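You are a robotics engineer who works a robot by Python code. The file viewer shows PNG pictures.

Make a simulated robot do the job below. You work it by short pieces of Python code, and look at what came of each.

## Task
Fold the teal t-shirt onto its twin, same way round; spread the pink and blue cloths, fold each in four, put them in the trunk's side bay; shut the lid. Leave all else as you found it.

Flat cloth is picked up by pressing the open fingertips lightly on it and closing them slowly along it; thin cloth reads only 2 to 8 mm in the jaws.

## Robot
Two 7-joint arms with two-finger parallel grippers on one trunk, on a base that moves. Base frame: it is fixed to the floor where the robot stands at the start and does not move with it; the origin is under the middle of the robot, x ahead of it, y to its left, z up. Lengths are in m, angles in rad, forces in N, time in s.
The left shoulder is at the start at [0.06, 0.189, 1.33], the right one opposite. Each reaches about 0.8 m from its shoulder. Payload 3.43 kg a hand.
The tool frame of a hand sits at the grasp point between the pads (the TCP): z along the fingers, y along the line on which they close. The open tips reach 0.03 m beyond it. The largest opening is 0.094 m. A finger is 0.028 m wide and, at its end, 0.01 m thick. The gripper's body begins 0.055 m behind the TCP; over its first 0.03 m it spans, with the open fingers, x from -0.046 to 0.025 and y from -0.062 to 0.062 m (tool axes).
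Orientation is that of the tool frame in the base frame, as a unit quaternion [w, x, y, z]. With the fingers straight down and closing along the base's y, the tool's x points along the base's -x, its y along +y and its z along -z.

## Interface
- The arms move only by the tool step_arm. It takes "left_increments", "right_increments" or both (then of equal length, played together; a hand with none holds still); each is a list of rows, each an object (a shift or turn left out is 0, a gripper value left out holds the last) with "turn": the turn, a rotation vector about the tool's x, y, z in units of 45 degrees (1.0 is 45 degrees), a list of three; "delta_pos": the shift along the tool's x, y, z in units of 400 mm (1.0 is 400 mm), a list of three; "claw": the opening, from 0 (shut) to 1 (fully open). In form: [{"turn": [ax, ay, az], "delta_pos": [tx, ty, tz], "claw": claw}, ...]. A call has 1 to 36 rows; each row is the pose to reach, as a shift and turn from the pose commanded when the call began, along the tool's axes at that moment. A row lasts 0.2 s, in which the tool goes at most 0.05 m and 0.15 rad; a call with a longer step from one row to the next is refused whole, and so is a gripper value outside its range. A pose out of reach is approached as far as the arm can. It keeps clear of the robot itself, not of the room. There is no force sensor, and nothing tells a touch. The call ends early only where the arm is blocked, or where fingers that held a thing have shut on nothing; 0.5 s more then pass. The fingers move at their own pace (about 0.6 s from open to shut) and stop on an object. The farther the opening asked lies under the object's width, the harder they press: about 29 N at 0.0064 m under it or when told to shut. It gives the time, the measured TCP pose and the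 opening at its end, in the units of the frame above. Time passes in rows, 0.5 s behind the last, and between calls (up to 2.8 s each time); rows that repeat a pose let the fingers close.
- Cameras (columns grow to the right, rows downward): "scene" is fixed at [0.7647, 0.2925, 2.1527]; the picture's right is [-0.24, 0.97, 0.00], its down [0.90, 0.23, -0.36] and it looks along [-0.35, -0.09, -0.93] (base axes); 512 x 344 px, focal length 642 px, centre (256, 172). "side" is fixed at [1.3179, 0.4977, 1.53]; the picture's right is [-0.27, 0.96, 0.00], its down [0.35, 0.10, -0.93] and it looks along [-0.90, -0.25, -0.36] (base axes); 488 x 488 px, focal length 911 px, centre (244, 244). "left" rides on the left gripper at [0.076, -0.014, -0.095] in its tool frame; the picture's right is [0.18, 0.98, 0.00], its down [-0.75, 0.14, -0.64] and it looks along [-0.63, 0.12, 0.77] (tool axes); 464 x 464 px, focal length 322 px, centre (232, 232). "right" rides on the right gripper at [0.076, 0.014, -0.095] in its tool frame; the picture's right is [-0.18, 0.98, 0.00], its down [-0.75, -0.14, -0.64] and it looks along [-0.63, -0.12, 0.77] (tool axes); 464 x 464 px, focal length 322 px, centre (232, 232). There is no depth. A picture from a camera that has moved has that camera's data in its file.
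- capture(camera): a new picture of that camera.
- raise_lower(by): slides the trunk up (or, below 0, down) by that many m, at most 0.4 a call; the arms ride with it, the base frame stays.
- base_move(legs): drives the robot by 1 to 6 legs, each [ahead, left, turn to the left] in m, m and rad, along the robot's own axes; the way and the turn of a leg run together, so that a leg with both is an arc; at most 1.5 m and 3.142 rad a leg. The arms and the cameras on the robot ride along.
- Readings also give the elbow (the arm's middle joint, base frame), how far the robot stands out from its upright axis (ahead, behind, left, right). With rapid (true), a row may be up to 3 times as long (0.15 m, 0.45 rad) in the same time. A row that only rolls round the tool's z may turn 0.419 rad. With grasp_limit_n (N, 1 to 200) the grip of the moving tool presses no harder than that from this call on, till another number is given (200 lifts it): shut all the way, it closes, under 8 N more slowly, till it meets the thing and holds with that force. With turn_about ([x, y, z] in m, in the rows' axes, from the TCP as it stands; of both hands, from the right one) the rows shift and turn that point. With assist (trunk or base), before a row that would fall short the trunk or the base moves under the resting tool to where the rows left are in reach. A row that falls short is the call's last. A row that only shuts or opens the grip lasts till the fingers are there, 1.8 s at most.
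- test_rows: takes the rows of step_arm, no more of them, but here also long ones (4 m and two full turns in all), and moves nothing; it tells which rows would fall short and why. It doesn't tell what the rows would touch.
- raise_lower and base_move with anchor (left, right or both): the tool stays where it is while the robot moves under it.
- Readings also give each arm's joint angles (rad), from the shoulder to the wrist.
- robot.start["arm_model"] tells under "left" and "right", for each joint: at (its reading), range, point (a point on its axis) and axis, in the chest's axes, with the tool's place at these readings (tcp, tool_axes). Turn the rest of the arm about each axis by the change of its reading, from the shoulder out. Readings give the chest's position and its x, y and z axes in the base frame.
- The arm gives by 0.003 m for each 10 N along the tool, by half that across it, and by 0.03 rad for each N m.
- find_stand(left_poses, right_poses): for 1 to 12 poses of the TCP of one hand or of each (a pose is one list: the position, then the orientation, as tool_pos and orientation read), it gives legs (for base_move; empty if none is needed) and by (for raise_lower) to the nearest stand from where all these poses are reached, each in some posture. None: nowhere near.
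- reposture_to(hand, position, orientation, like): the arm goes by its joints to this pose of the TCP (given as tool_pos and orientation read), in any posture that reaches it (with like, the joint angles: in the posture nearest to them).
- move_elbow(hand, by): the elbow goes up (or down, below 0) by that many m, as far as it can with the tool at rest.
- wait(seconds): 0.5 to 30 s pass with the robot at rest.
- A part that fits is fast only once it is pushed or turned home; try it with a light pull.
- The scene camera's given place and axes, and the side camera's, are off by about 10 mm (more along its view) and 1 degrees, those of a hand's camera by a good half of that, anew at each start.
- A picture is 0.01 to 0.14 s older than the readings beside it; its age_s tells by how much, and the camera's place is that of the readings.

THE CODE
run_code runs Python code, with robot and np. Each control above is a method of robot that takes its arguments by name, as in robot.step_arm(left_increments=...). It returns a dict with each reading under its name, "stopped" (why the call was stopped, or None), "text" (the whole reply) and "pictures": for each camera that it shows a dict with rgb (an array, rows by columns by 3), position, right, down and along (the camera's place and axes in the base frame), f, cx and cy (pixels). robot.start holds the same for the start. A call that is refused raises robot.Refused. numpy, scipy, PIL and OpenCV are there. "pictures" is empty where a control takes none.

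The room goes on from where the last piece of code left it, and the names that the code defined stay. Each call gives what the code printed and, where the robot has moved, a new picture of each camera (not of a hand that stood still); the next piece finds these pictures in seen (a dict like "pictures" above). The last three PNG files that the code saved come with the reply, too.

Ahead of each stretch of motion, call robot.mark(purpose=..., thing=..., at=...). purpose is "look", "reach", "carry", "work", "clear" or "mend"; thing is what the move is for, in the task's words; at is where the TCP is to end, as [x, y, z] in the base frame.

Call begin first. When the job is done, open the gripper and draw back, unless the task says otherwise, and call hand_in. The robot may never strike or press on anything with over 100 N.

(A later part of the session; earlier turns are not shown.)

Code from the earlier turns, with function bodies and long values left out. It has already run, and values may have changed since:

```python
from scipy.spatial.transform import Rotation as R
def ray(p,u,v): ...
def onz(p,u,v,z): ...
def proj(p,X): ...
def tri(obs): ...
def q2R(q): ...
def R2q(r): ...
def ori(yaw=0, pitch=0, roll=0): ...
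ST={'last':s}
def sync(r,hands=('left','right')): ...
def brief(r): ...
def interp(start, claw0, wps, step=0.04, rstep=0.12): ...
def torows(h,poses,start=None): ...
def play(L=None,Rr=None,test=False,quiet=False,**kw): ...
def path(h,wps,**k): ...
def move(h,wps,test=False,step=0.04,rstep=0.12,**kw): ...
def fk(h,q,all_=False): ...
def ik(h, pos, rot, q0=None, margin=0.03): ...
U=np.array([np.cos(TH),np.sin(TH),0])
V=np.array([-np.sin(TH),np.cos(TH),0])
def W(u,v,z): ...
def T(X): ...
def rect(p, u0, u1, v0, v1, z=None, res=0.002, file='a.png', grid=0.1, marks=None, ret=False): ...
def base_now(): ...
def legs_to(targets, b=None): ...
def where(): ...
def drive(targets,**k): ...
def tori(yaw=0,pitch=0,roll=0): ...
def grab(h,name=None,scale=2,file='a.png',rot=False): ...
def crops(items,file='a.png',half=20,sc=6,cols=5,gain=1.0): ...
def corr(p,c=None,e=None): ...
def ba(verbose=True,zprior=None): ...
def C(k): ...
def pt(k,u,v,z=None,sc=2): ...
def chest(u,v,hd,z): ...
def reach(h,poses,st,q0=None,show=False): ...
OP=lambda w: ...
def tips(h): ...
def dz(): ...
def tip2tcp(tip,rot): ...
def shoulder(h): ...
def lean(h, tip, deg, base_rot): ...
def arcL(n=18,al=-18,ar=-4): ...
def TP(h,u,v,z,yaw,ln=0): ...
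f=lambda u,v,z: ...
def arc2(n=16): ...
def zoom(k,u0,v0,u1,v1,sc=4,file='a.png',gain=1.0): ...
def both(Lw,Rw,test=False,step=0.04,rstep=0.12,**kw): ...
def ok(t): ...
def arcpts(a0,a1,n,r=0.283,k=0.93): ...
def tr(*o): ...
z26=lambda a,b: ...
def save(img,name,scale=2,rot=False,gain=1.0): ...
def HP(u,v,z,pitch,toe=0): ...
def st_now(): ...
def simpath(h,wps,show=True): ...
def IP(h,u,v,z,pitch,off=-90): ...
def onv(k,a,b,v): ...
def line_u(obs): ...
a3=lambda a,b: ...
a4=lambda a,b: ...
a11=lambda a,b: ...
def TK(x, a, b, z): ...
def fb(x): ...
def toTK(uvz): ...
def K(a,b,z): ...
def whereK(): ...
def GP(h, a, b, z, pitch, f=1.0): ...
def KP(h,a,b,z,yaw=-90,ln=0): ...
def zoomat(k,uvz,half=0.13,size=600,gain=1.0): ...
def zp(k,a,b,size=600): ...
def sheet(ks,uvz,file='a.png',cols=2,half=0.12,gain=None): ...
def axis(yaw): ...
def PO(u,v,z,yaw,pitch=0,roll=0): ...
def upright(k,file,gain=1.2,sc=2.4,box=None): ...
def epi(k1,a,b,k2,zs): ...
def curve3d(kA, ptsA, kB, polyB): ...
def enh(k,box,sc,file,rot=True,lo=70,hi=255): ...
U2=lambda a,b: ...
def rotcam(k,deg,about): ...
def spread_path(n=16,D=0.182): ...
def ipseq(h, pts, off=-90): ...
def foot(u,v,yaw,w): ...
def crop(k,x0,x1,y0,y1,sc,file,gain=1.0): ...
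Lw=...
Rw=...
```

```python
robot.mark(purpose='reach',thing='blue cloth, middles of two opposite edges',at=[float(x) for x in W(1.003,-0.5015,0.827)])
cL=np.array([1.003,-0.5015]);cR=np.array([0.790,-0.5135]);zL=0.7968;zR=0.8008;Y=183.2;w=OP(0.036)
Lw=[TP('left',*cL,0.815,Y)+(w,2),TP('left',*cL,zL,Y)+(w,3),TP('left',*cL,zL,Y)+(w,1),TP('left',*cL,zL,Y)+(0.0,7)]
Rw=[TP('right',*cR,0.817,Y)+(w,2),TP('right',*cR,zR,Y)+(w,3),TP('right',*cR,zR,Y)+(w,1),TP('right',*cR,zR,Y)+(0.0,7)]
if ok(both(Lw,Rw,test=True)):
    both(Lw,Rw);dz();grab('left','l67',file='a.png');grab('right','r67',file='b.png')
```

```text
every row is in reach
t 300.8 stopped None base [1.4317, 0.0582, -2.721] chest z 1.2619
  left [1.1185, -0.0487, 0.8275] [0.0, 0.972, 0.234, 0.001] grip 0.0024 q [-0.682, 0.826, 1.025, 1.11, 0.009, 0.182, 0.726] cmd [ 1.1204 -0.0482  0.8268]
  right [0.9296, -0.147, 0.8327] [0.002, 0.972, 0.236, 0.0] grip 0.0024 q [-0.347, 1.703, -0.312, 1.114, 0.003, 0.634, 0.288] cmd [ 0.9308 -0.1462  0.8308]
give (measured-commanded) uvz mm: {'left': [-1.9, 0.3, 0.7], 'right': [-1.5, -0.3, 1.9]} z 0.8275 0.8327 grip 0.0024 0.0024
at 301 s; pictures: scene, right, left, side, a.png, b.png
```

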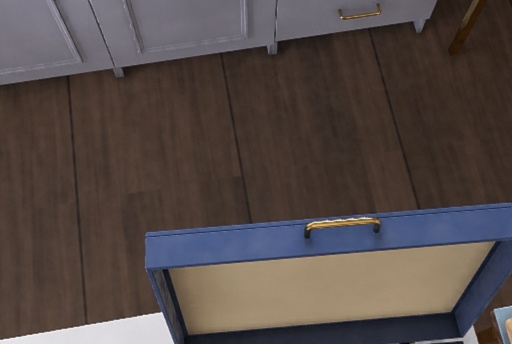

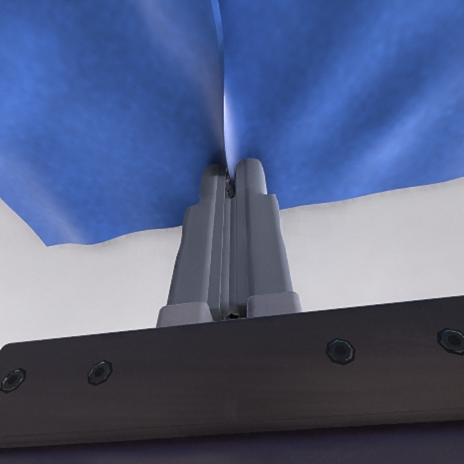

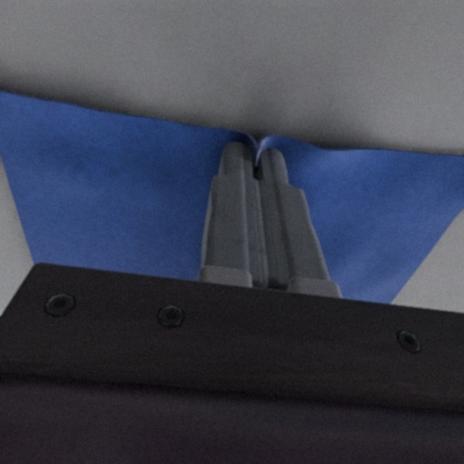

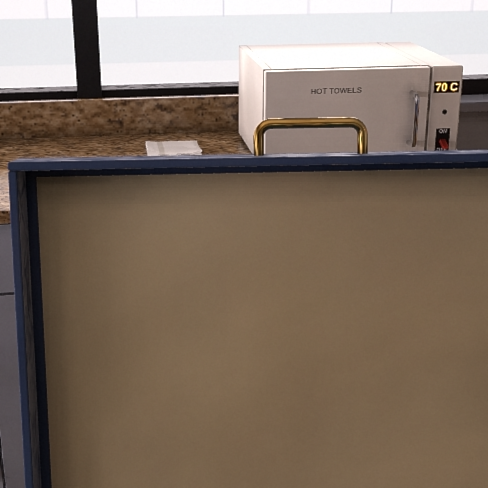

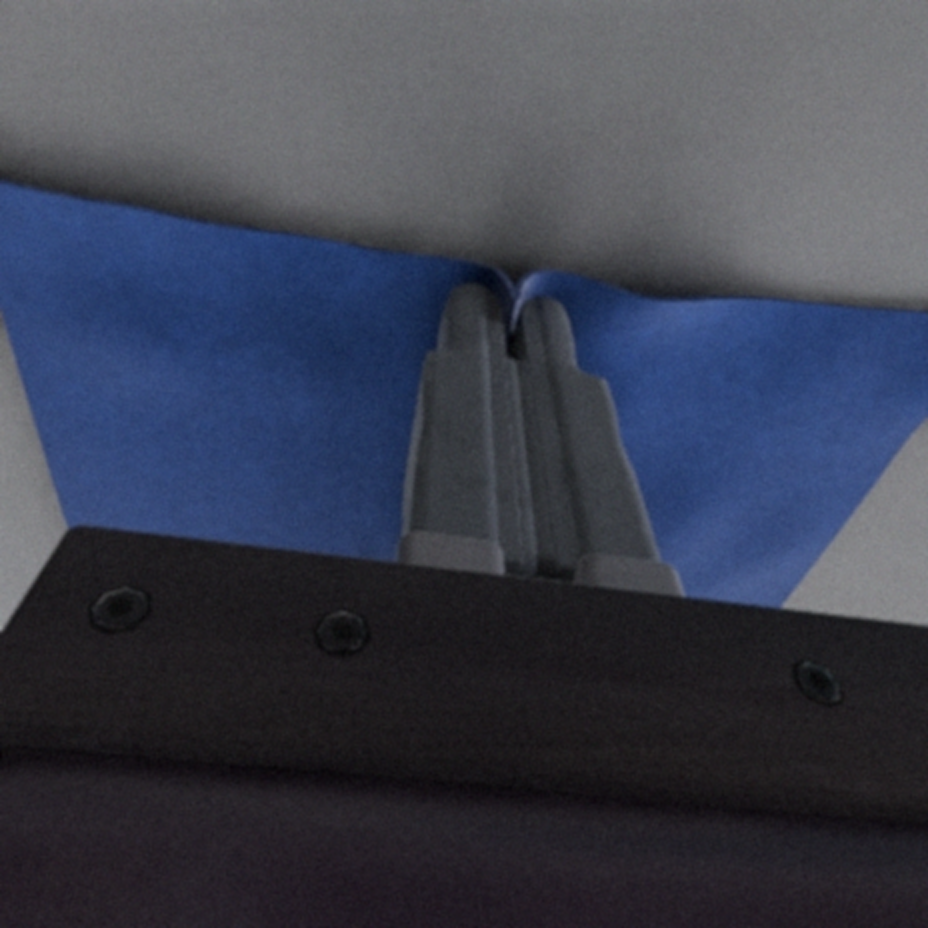

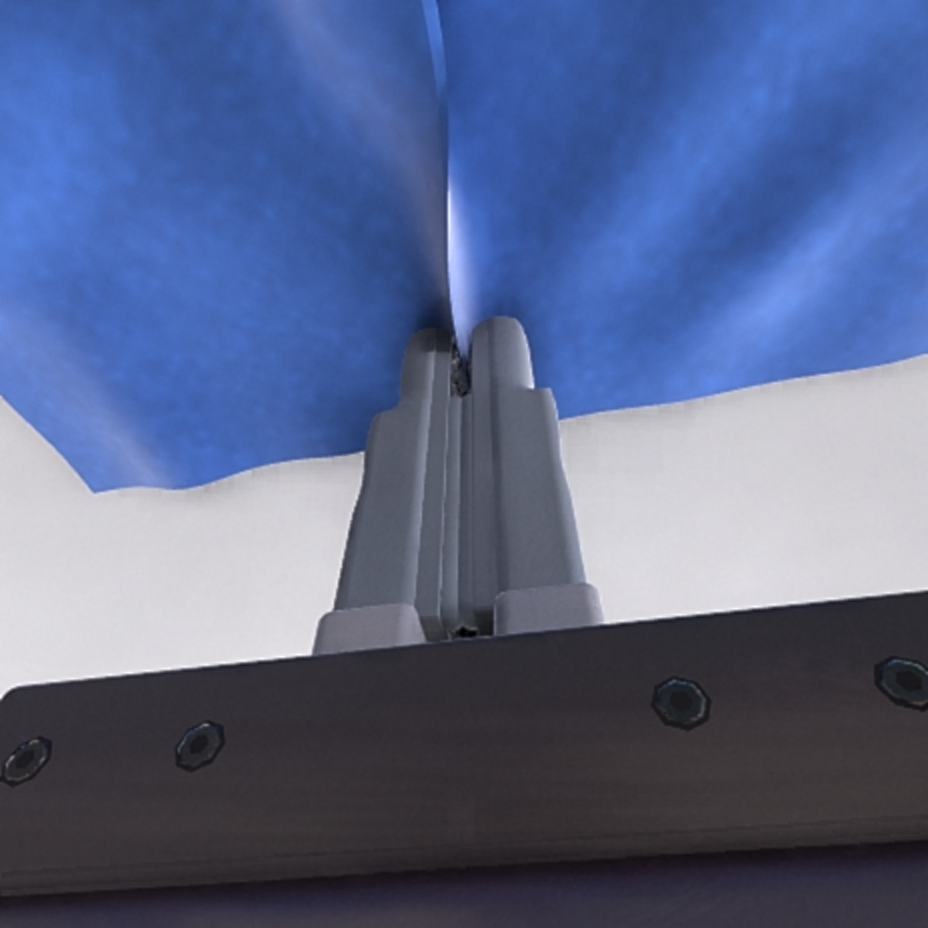

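```python
def pair1(u,v,z,yaw,d,tilt=0):
    # left near, right far; tilt>0: hand bodies go toward +v (the tool's -y side)
    e=-np.array([np.cos(np.radians(yaw)),np.sin(np.radians(yaw))]);E=e[0]*U+e[1]*V
    rot=R.from_rotvec(-E*np.radians(tilt))*tori(yaw)
    return [(tip2tcp(W(u+s*e[0]*d/2,v+s*e[1]*d/2,z+o),rot),rot) for s,o in((1,-0.004),(-1,0))]
print(T(pair1(0.9,-0.5,0.8,180,0.2,25)[0][0]))
robot.mark(purpose='work',thing='blue cloth: fold in half',at=[float(x) for x in W(1.005,-0.41,0.84)])
D=0.2135
seq=[(0.897,-0.512,0.83,183,0,2),(0.898,-0.535,0.89,181,0,3),(0.90,-0.555,0.935,180,0,3),(0.90,-0.54,0.912,180,0,2),(0.90,-0.50,0.88,180,8,2),(0.90,-0.455,0.842,180,17,3),(0.90,-0.42,0.817,180,25,3)]
Lw=[];Rw=[]
for u,v,z,y,t,n in seq:
    a,b=pair1(u,v,z,y,D,t);Lw.append(a+(0.0,n));Rw.append(b+(0.0,n))
if ok(both(Lw,Rw,test=True)):
    both(Lw[:3],Rw[:3]);dz();grab('left','l68',file='a.png');grab('right','r68',file='b.png')
```

```text
[ 1.         -0.48732145  0.82318923]
every row is in reach
t 303.0 stopped None base [1.4317, 0.0582, -2.721] chest z 1.2621
  left [1.1444, -0.0961, 0.9608] [0.001, 0.978, 0.209, 0.002] grip 0.0024 q [-0.559, 0.274, 1.054, 1.557, -0.005, 0.257, 0.562] cmd [ 1.1456 -0.0955  0.961 ]
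  right [0.9491, -0.1837, 0.9652] [0.001, 0.978, 0.208, -0.001] grip 0.0024 q [-0.426, 1.37, -0.333, 1.351, 0.0, 0.75, 0.428] cmd [ 0.9507 -0.1827  0.965 ]
give (measured-commanded) uvz mm: {'left': [-1.3, -0.0, -0.2], 'right': [-1.9, -0.2, 0.2]} z 0.9608 0.9652 grip 0.0024 0.0024
at 304 s; pictures: scene, right, left, side, a.png, b.png
```

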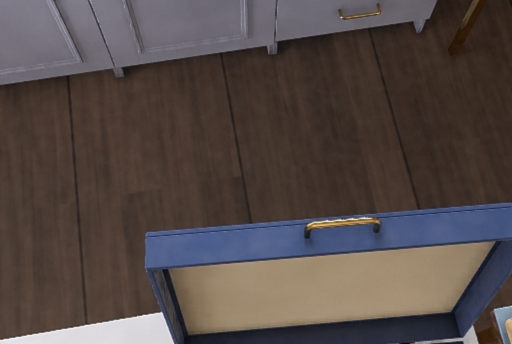

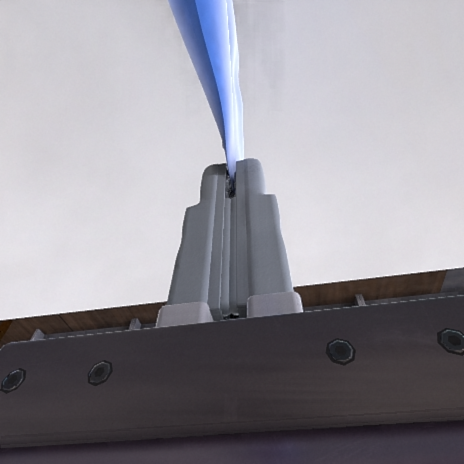

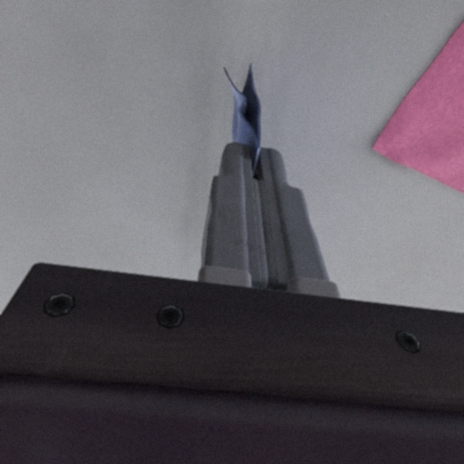

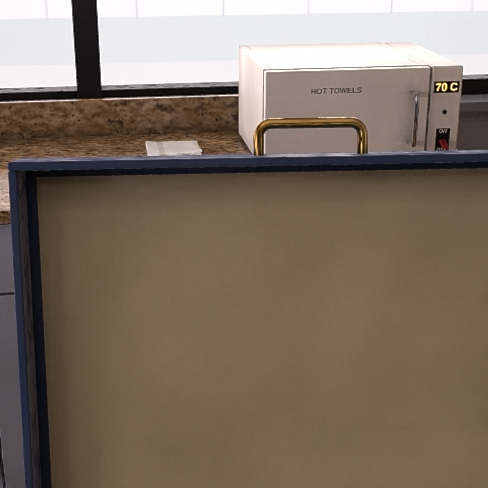

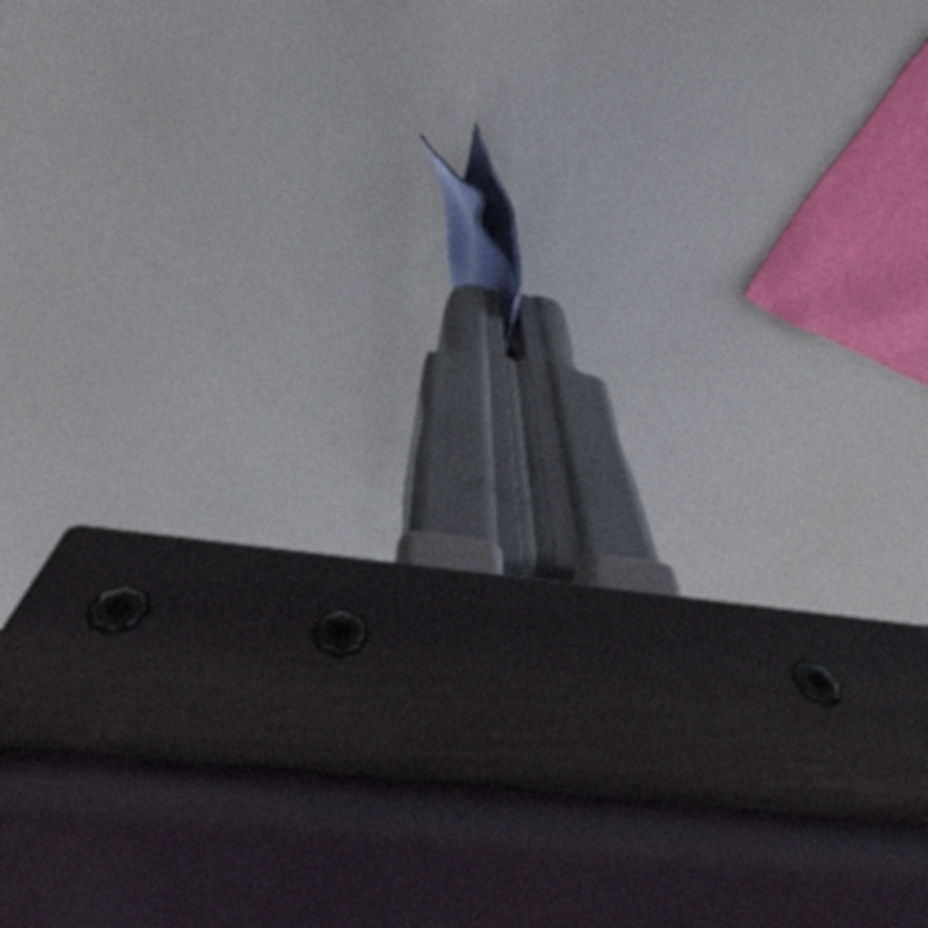

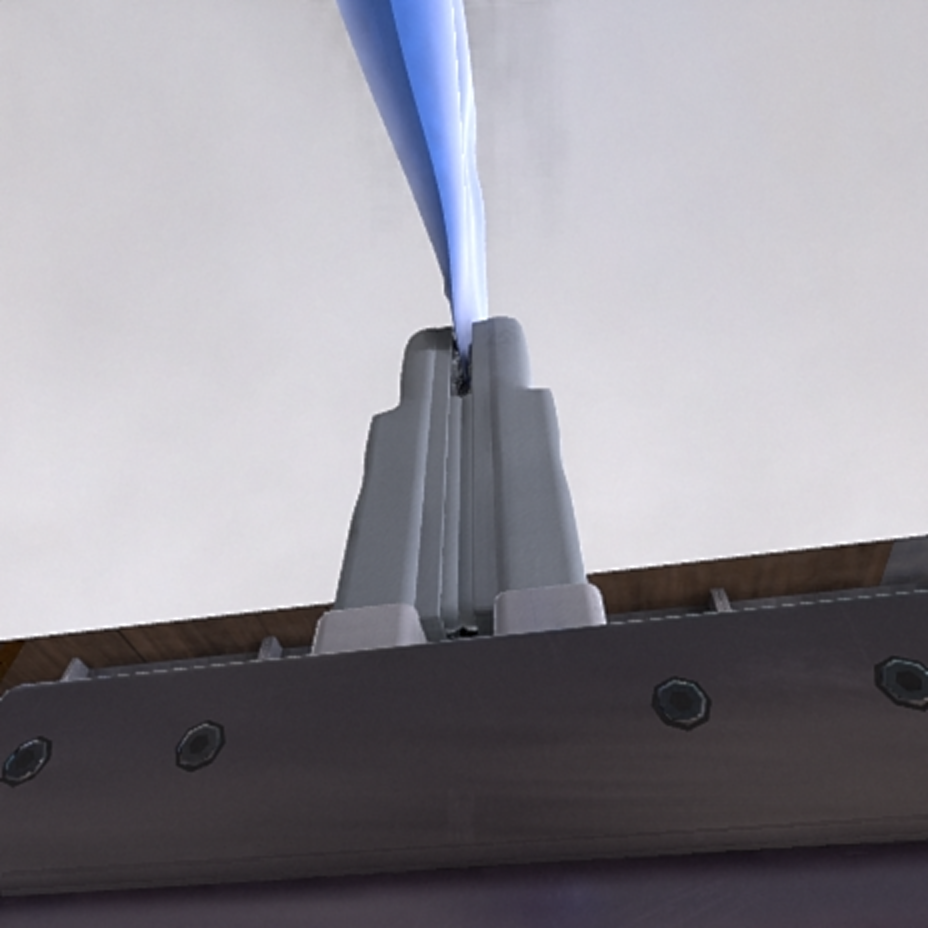

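```python
seq=[(0.90,-0.543,0.913,180,0,2),(0.90,-0.507,0.895,180,5,3),(0.90,-0.472,0.865,180,12,2),(0.90,-0.437,0.833,180,20,3),(0.90,-0.412,0.816,180,27,2)]
Lw=[];Rw=[]
for u,v,z,y,t,n in seq:
    a,b=pair1(u,v,z,y,D,t);Lw.append(a+(0.0,n));Rw.append(b+(0.0,n))
if ok(both(Lw,Rw,test=True)):
    both(Lw,Rw);dz();grab('left','l69',file='a.png');grab('right','r69',file='b.png')
```

```text
left hand would fall short: row 12 (row 12: the arm would meet the other arm; short by 0.012 m and 0.035 rad; the last pose is in reach with the trunk moved by 0.05 m; with assist the robot looks for a place from which the rows are in reach)
at 305 s; pictures: scene, side
```

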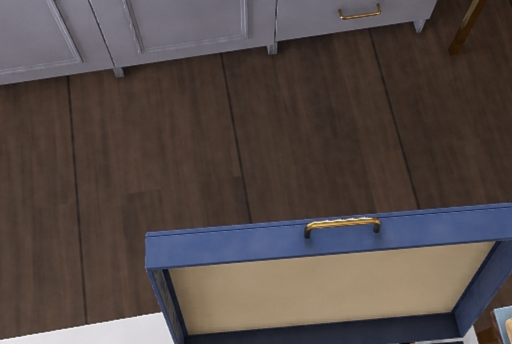

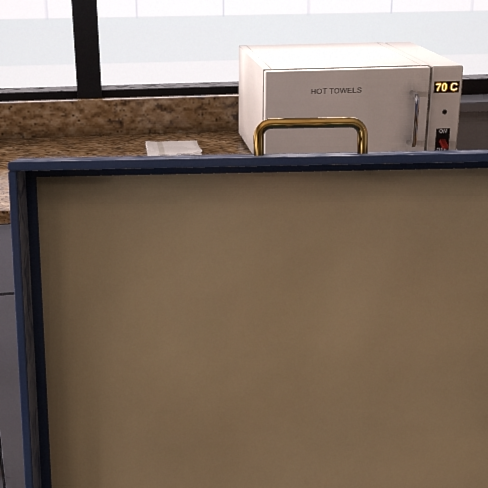

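```python
seq=[(0.90,-0.547,0.913,180,0,2),(0.90,-0.513,0.895,180,5,3),(0.90,-0.48,0.865,180,11,2),(0.90,-0.447,0.833,180,18,3),(0.90,-0.425,0.816,180,23,2)]
Lw=[];Rw=[]
for u,v,z,y,t,n in seq:
    a,b=pair1(u,v,z,y,D,t);Lw.append(a+(0.0,n));Rw.append(b+(0.0,n))
if ok(both(Lw,Rw,test=True)):
    both(Lw,Rw);dz();grab('left','l69',file='a.png');grab('right','r69',file='b.png')
```

```text
every row is in reach
t 307.5 stopped None base [1.4317, 0.0582, -2.721] chest z 1.2625
  left [1.0861, 0.0351, 0.8391] [0.195, 0.958, 0.205, 0.04] grip 0.0024 q [-0.977, 1.225, 0.602, 0.771, -0.288, 0.899, 1.199] cmd [1.0877 0.0338 0.8396]
  right [0.8914, -0.0534, 0.8432] [0.194, 0.958, 0.207, 0.041] grip 0.0024 q [0.01, 1.578, -0.211, 1.311, 0.752, 0.604, -0.67] cmd [ 0.8929 -0.0533  0.8436]
give (measured-commanded) uvz mm: {'left': [-1.0, 1.8, -0.5], 'right': [-1.4, 0.5, -0.4]} z 0.8391 0.8432 grip 0.0024 0.0024
at 308 s; pictures: scene, right, left, side, a.png, b.png
```

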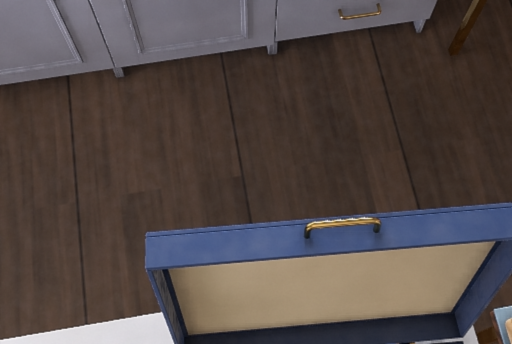

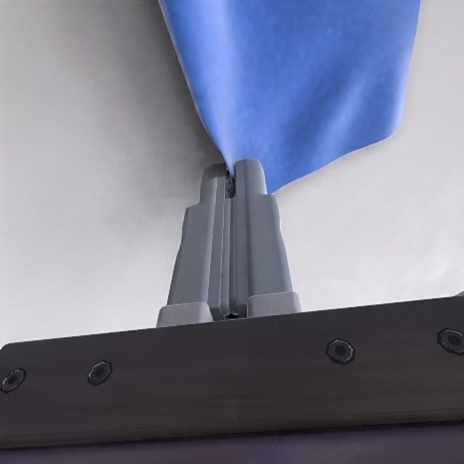

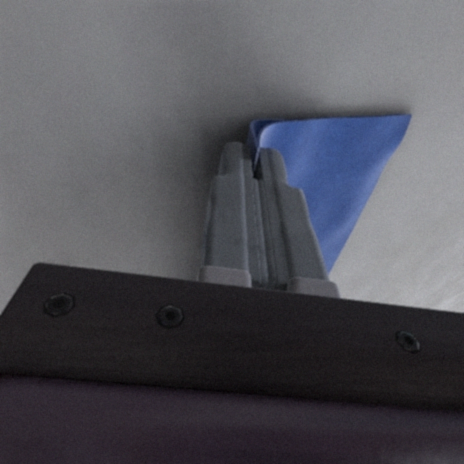

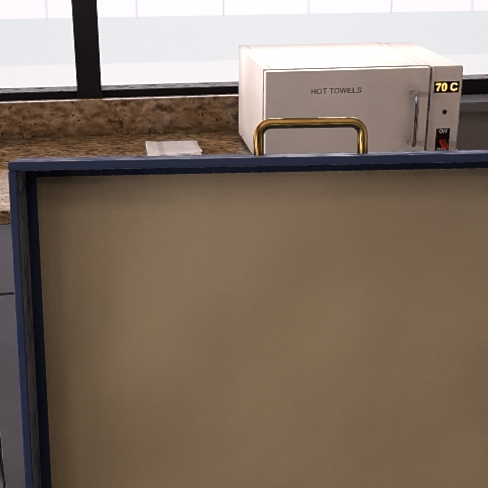

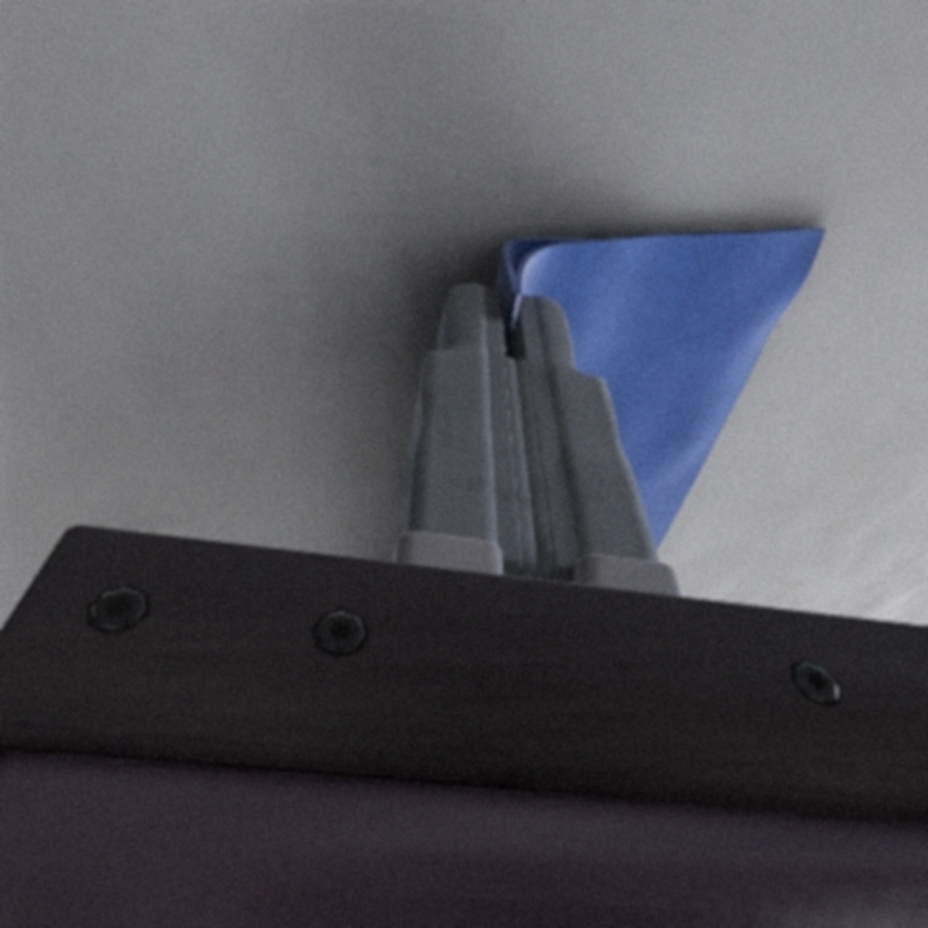

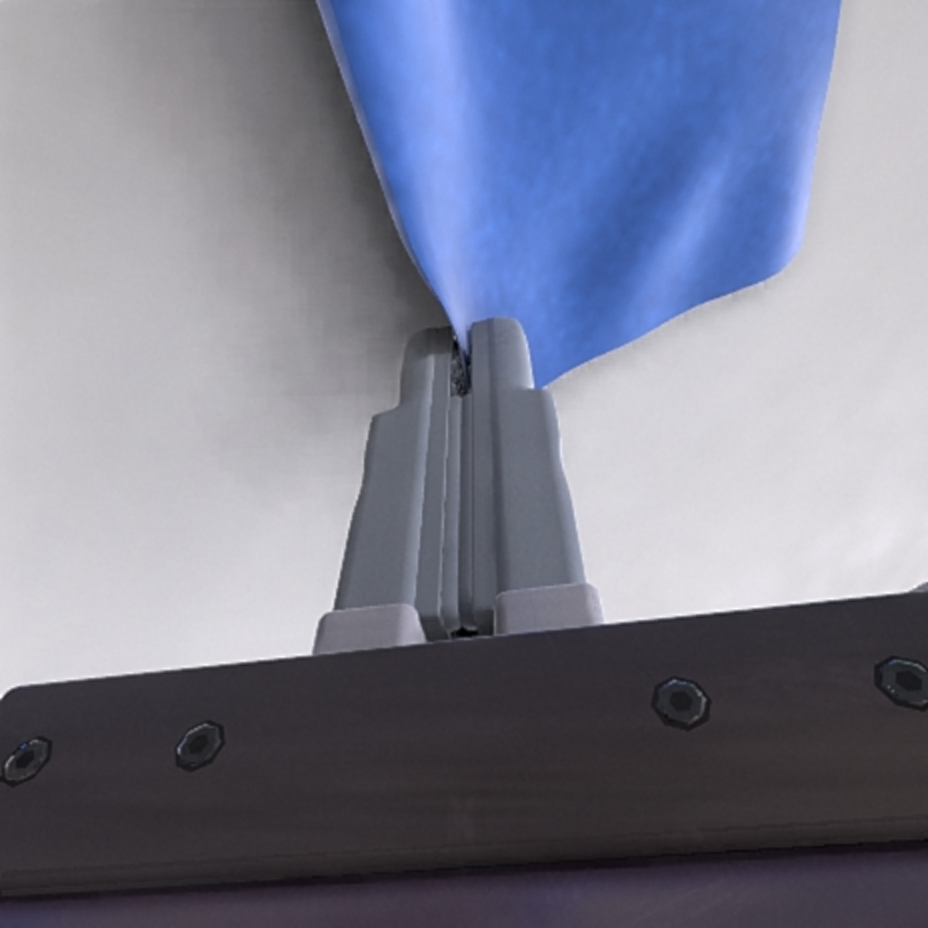

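```python
robot.mark(purpose='clear',thing='blue cloth',at=[float(x) for x in W(0.90,-0.56,0.96)])
Lw=[];Rw=[]
for u,v,z,y,t,c,n in [(0.90,-0.423,0.817,180,21,0.02,3),(0.90,-0.405,0.826,180,13,0.02,2),(0.90,-0.40,0.855,180,5,0.025,2)]:
    a,b=pair1(u,v,z,y,D,t);Lw.append(a+(OP(c),n));Rw.append(b+(OP(c),n))
Lw+=[TP('left',0.98,-0.52,0.91,140)+(OP(0.04),),PO(0.90,-0.555,0.925,90,4)+(OP(0.04),)]
Rw+=[TP('right',0.82,-0.36,0.91,222)+(OP(0.04),),PO(0.90,-0.385,0.93,270,4)+(OP(0.04),)]
if ok(both(Lw,Rw,test=True)):
    both(Lw,Rw,rstep=0.14);grab('left','l70',file=None);grab('right','r70',file='c.png')
    rect(C('l70'),0.74,1.06,-0.60,-0.34,z=0.801,res=0.0004,grid=0.05,file='a.png');rect(C('r70'),0.74,1.06,-0.60,-0.34,z=0.801,res=0.0004,grid=0.05,file='b.png')
```

```text
every row is in reach
t 312.5 stopped None base [1.4317, 0.0582, -2.721] chest z 1.2627
  left [1.0476, -0.1405, 0.9547] [-0.018, 0.838, -0.544, -0.031] grip 0.0404 q [-0.379, 0.503, 0.967, 1.189, 0.148, 0.457, -1.325] cmd [ 1.049  -0.141   0.9549]
  right [0.9765, 0.0177, 0.9592] [0.03, 0.543, 0.839, -0.019] grip 0.0404 q [-0.079, 0.956, -0.031, 2.005, 0.335, 0.215, -1.822] cmd [0.9779 0.018  0.9599]
at 313 s; pictures: scene, right, left, side, c.png, a.png, b.png
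```

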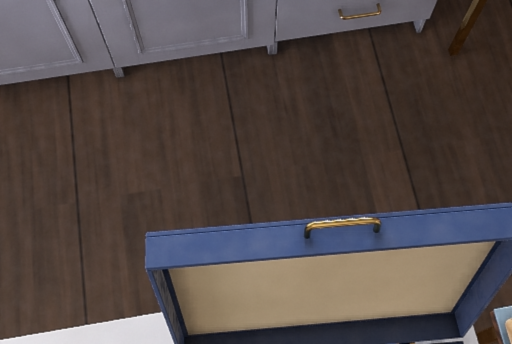

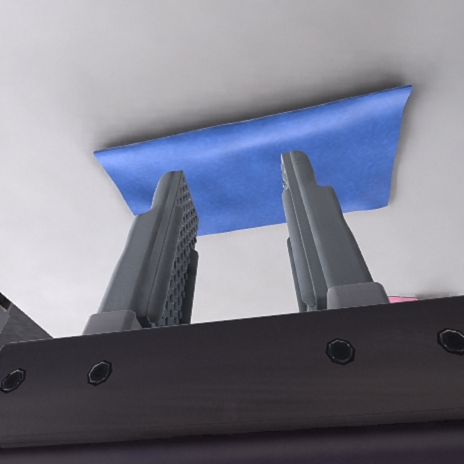

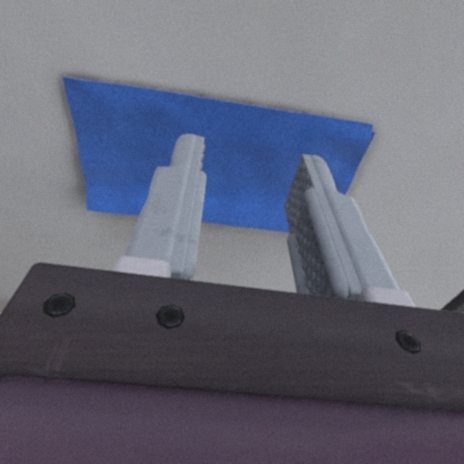

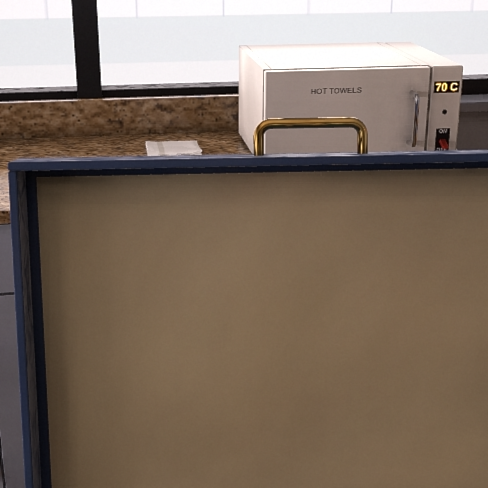

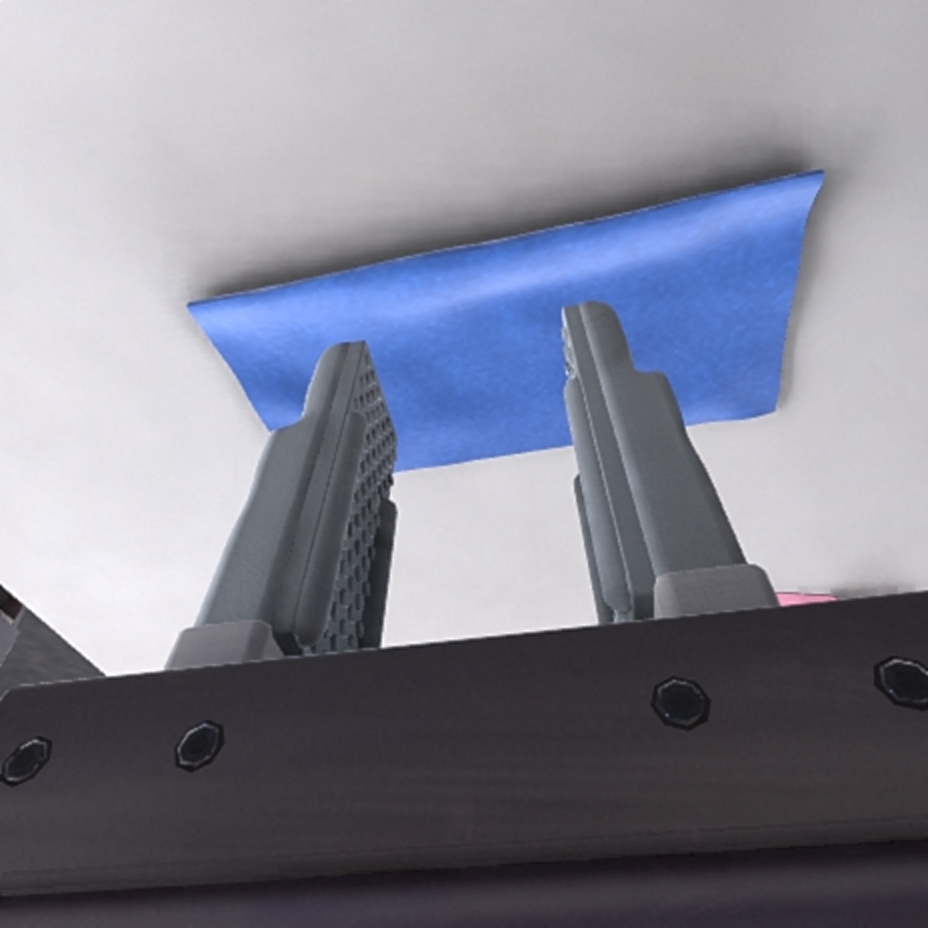

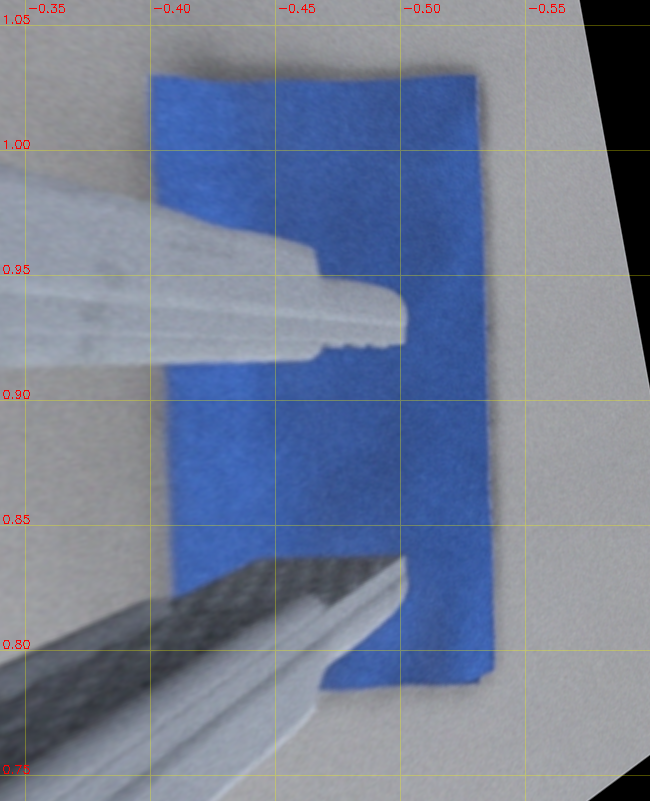

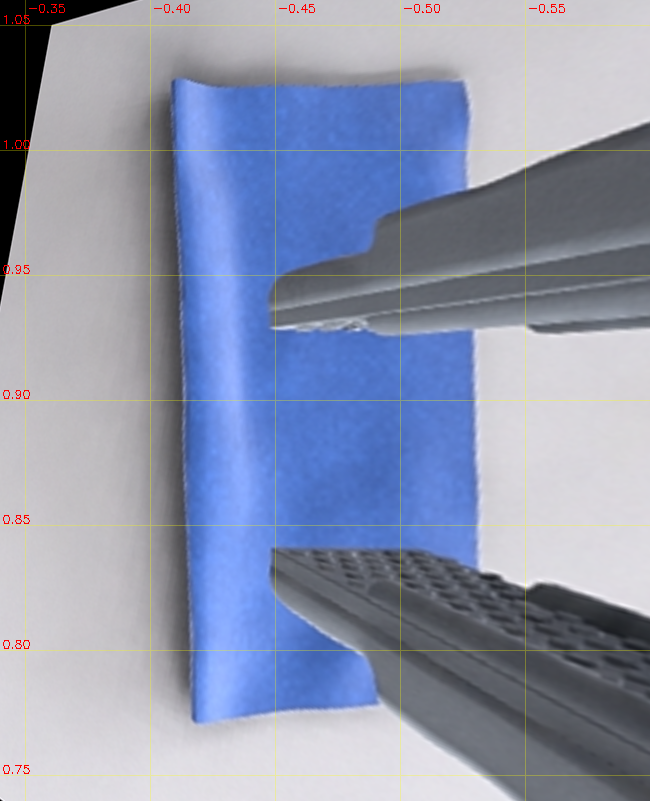

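```python
def pair2(u,v,z,hd,d,p,tilt=0):
    # hands side by side across heading hd, cameras outward, V-lean p; tilt>0: fingers point ahead
    f=np.array([np.cos(np.radians(hd)),np.sin(np.radians(hd))]);l=np.array([-f[1],f[0]]);Lx=l[0]*U+l[1]*V
    Q=R.from_rotvec(-Lx*np.radians(tilt));out=[]
    for s,yaw,o in((1,hd-90,-0.004),(-1,hd+90,0)):
        rot=Q*tori(yaw,p);out.append((tip2tcp(W(u+s*l[0]*d/2,v+s*l[1]*d/2,z+o),rot),rot))
    return out
print([T(x[0]).round(3) for x in pair2(0.9,-0.5,0.8,180,0.09,10,20)])
for p in (6,9,12,15):
    a,b=pair2(0.905,-0.4735,0.804,181.8,0.091,p);print(p,end=' ');both([a+(OP(0.04),)],[b+(OP(0.04),)],test=True)
print(ST['last']['text'])
```

```text
[array([ 0.91 , -0.55 ,  0.824]), array([ 0.91 , -0.45 ,  0.828])]
6 every row is in reach
9 every row is in reach
12 every row is in reach
15 every row is in reach
time: 312.5
left_tool_pos: [1.0476, -0.1405, 0.9547]
left_orientation: [-0.018, 0.838, -0.544, -0.031]
left_grip_width: 0.0404
left_joint angles: [-0.379, 0.503, 0.967, 1.189, 0.148, 0.457, -1.325]
left_elbow: [1.2129, -0.1471, 1.3839]
right_tool_pos: [0.9765, 0.0177, 0.9592]
right_orientation: [0.03, 0.543, 0.839, -0.019]
right_grip_width: 0.0404
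right_joint angles: [-0.079, 0.956, -0.031, 2.005, 0.335, 0.215, -1.822]
right_elbow: [1.0521, 0.075, 1.422]
left joints allow a turn about the tool's z of: [1.571, -4.363]
right joints allow a turn about the tool's z of: [4.712, -1.222]
trunk travel left (down, up): [-0.835, 0.155]
robot x, y, heading: [1.4317, 0.0582, -2.721]
stands out: [0.48, 0.26, 0.27, 0.26]
chest position: [1.4253, 0.0593, 1.2627]
chest axes: [[-0.9125, -0.409, -0.002], [0.409, -0.9125, 0.0003], [-0.002, -0.0006, 1.0]]
at 313 s; pictures: scene, side
```

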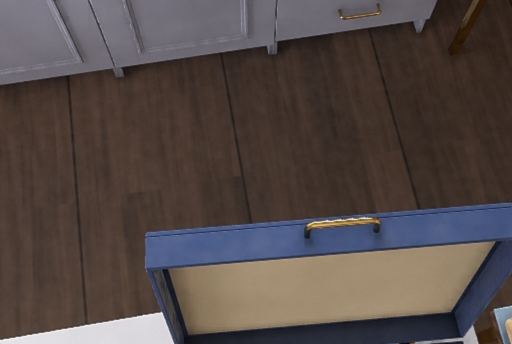

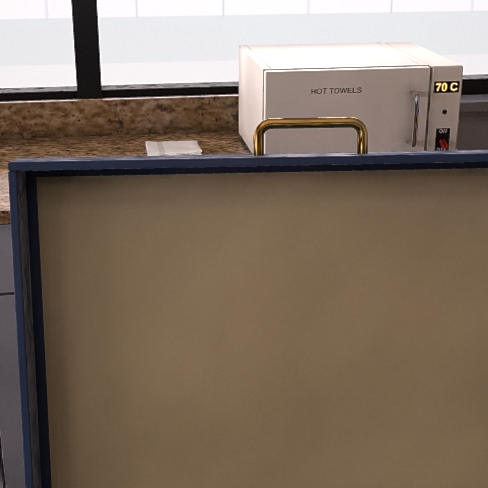

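```python
for p,d in ((4,0.091),(2,0.091),(0,0.091),(-3,0.091),(0,0.06)):
    a,b=pair2(0.905,-0.4735,0.804,181.8,d,p);print(p,d,end=' ');both([a+(OP(0.04),)],[b+(OP(0.04),)],test=True)
```

```text
4 0.091 every row is in reach
2 0.091 every row is in reach
0 0.091 every row is in reach
-3 0.091 left hand would fall short: row 4 (row 4: the arm would meet the other arm; short by 0.012 m and 0.017 rad; another posture of the arm reaches the last pose; with assist the robot looks for a place from which the rows are in reach)
right hand would fall short: row 4 (row 4: the arm would meet the other arm; short by 0.011 m and 0.017 rad; another posture of the arm reaches the last pose; with assist the robot looks for a place from which the rows are in reach)
0 0.06 left hand would fall short: row 4 (row 4: the arm would meet the other arm; short by 0.013 m and 0.0 rad; another posture of the arm reaches the last pose; with assist the robot looks for a place from which the rows are in reach)
right hand would fall short: row 4 (row 4: the arm would meet the other arm; short by 0.013 m and 0.0 rad; another posture of the arm reaches the last pose; with assist the robot looks for a place from which the rows are in reach)
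at 313 s; pictures: scene, side
```

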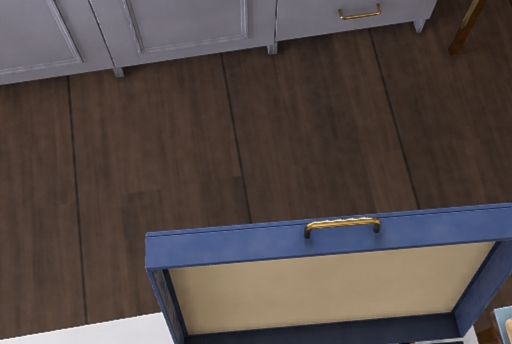

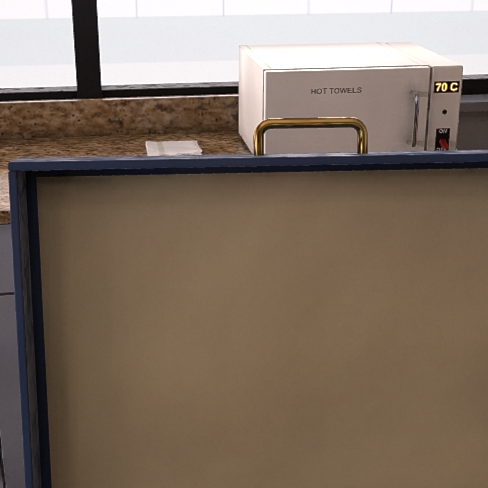

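```python
robot.mark(purpose='reach',thing='blue cloth, middle of the half-folded strip',at=[float(x) for x in W(0.908,-0.519,0.828)])
cL=np.array([0.9075,-0.519]);cR=np.array([0.902,-0.428]);zL=0.7985;zR=0.8033;w=OP(0.04);HDb=183
Lw=[PO(*cL,0.83,HDb-90,7)+(w,),PO(*cL,zL,HDb-90,7)+(w,4)]
Rw=[PO(*cR,0.835,HDb+90,7)+(w,),PO(*cR,zR,HDb+90,7)+(w,4)]
if ok(both(Lw,Rw,test=True)):
    both(Lw,Rw);dz();grab('left','l71',file='a.png');grab('right','r71',file='b.png')
```

```text
every row is in reach
t 314.5 stopped None base [1.4318, 0.0582, -2.721] chest z 1.2628
  left [1.0412, -0.107, 0.8286] [-0.03, 0.851, -0.522, -0.05] grip 0.0404 q [-0.445, 0.941, 0.951, 0.887, 0.326, 0.323, -1.384] cmd [ 1.042  -0.1065  0.8283]
  right [0.9952, -0.0193, 0.8337] [0.052, 0.522, 0.851, -0.032] grip 0.0404 q [-0.162, 1.194, 0.272, 1.573, 0.941, 0.148, -2.393] cmd [ 0.9965 -0.0191  0.8331]
give (measured-commanded) uvz mm: {'left': [-0.9, -0.2, 0.3], 'right': [-1.2, 0.4, 0.6]} z 0.8286 0.8337 grip 0.0404 0.0404
at 315 s; pictures: scene, right, left, side, a.png, b.png
```

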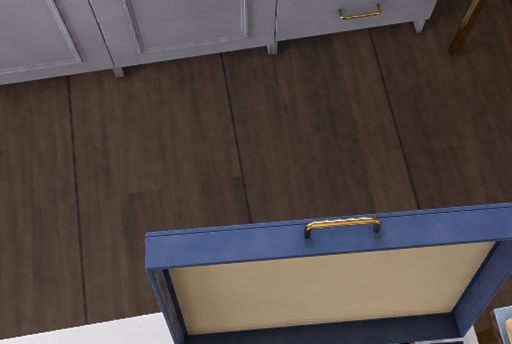

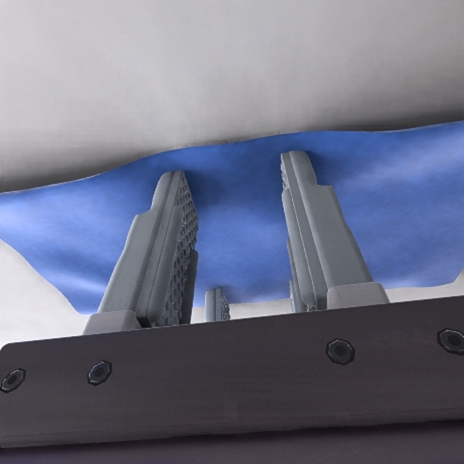

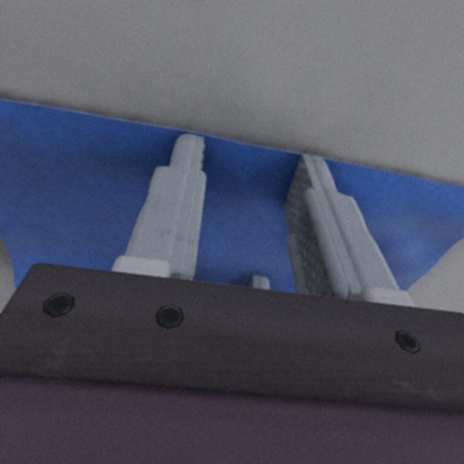

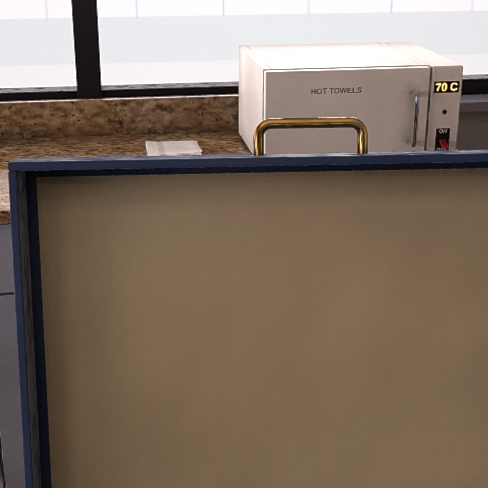

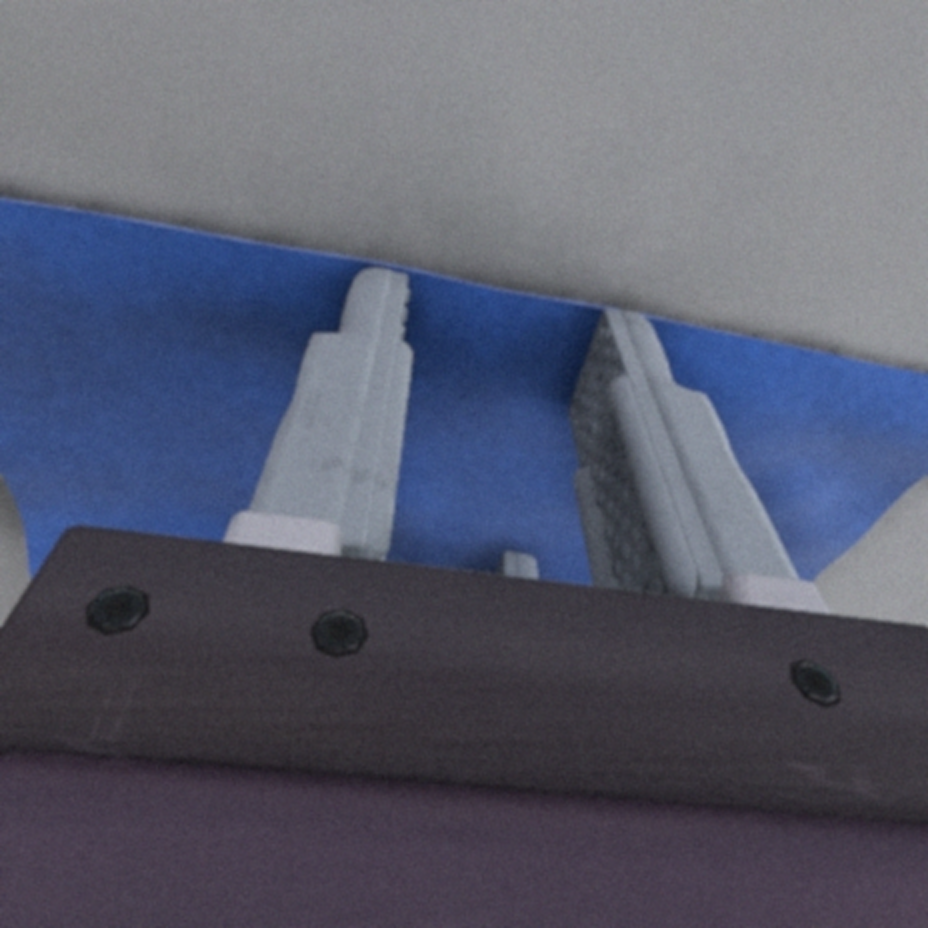

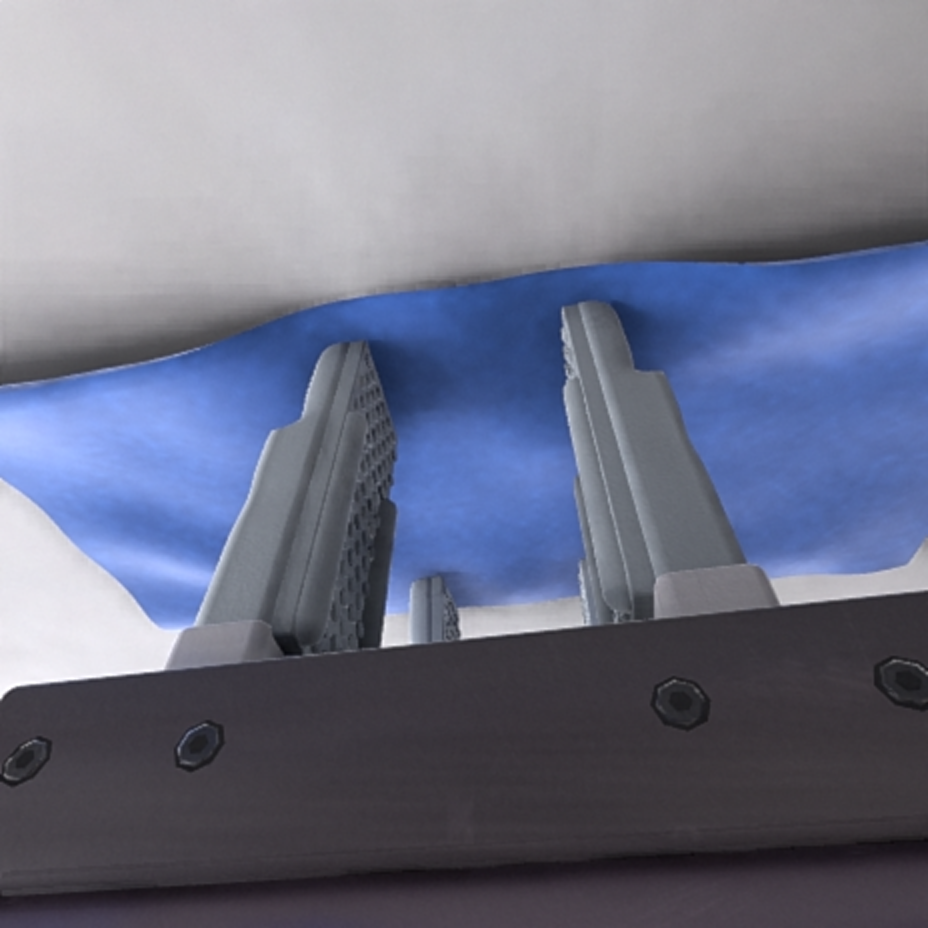

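```python
cL=np.array([0.9073,-0.515]);zL=0.7966;zR=0.8021
Lw=[PO(*cL,0.801,HDb-90,5)+(w,2),PO(*cL,zL,HDb-90,5)+(w,2),PO(*cL,zL,HDb-90,5)+(0.0,8)]
Rw=[PO(*cR,0.803,HDb+90,7)+(w,2),PO(*cR,zR,HDb+90,7)+(w,2),PO(*cR,zR,HDb+90,7)+(0.0,8)]
if ok(both(Lw,Rw,test=True)):
    both(Lw,Rw);dz();grab('left','l72',file='a.png');grab('right','r72',file='b.png')
```

```text
every row is in reach
t 319.3 stopped None base [1.4317, 0.0582, -2.721] chest z 1.2626
  left [1.0384, -0.1025, 0.8285] [-0.02, 0.852, -0.522, -0.037] grip 0.0024 q [-0.471, 0.969, 0.899, 0.902, 0.218, 0.33, -1.255] cmd [ 1.0397 -0.102   0.8265]
  right [0.9949, -0.02, 0.8337] [0.05, 0.521, 0.852, -0.033] grip 0.0044 q [-0.162, 1.194, 0.274, 1.567, 0.941, 0.148, -2.395] cmd [ 0.9965 -0.0191  0.8319]
give (measured-commanded) uvz mm: {'left': [-1.4, 0.0, 2.0], 'right': [-1.8, -0.2, 1.8]} z 0.8285 0.8337 grip 0.0024 0.0044
at 319 s; pictures: scene, right, left, side, a.png, b.png
```

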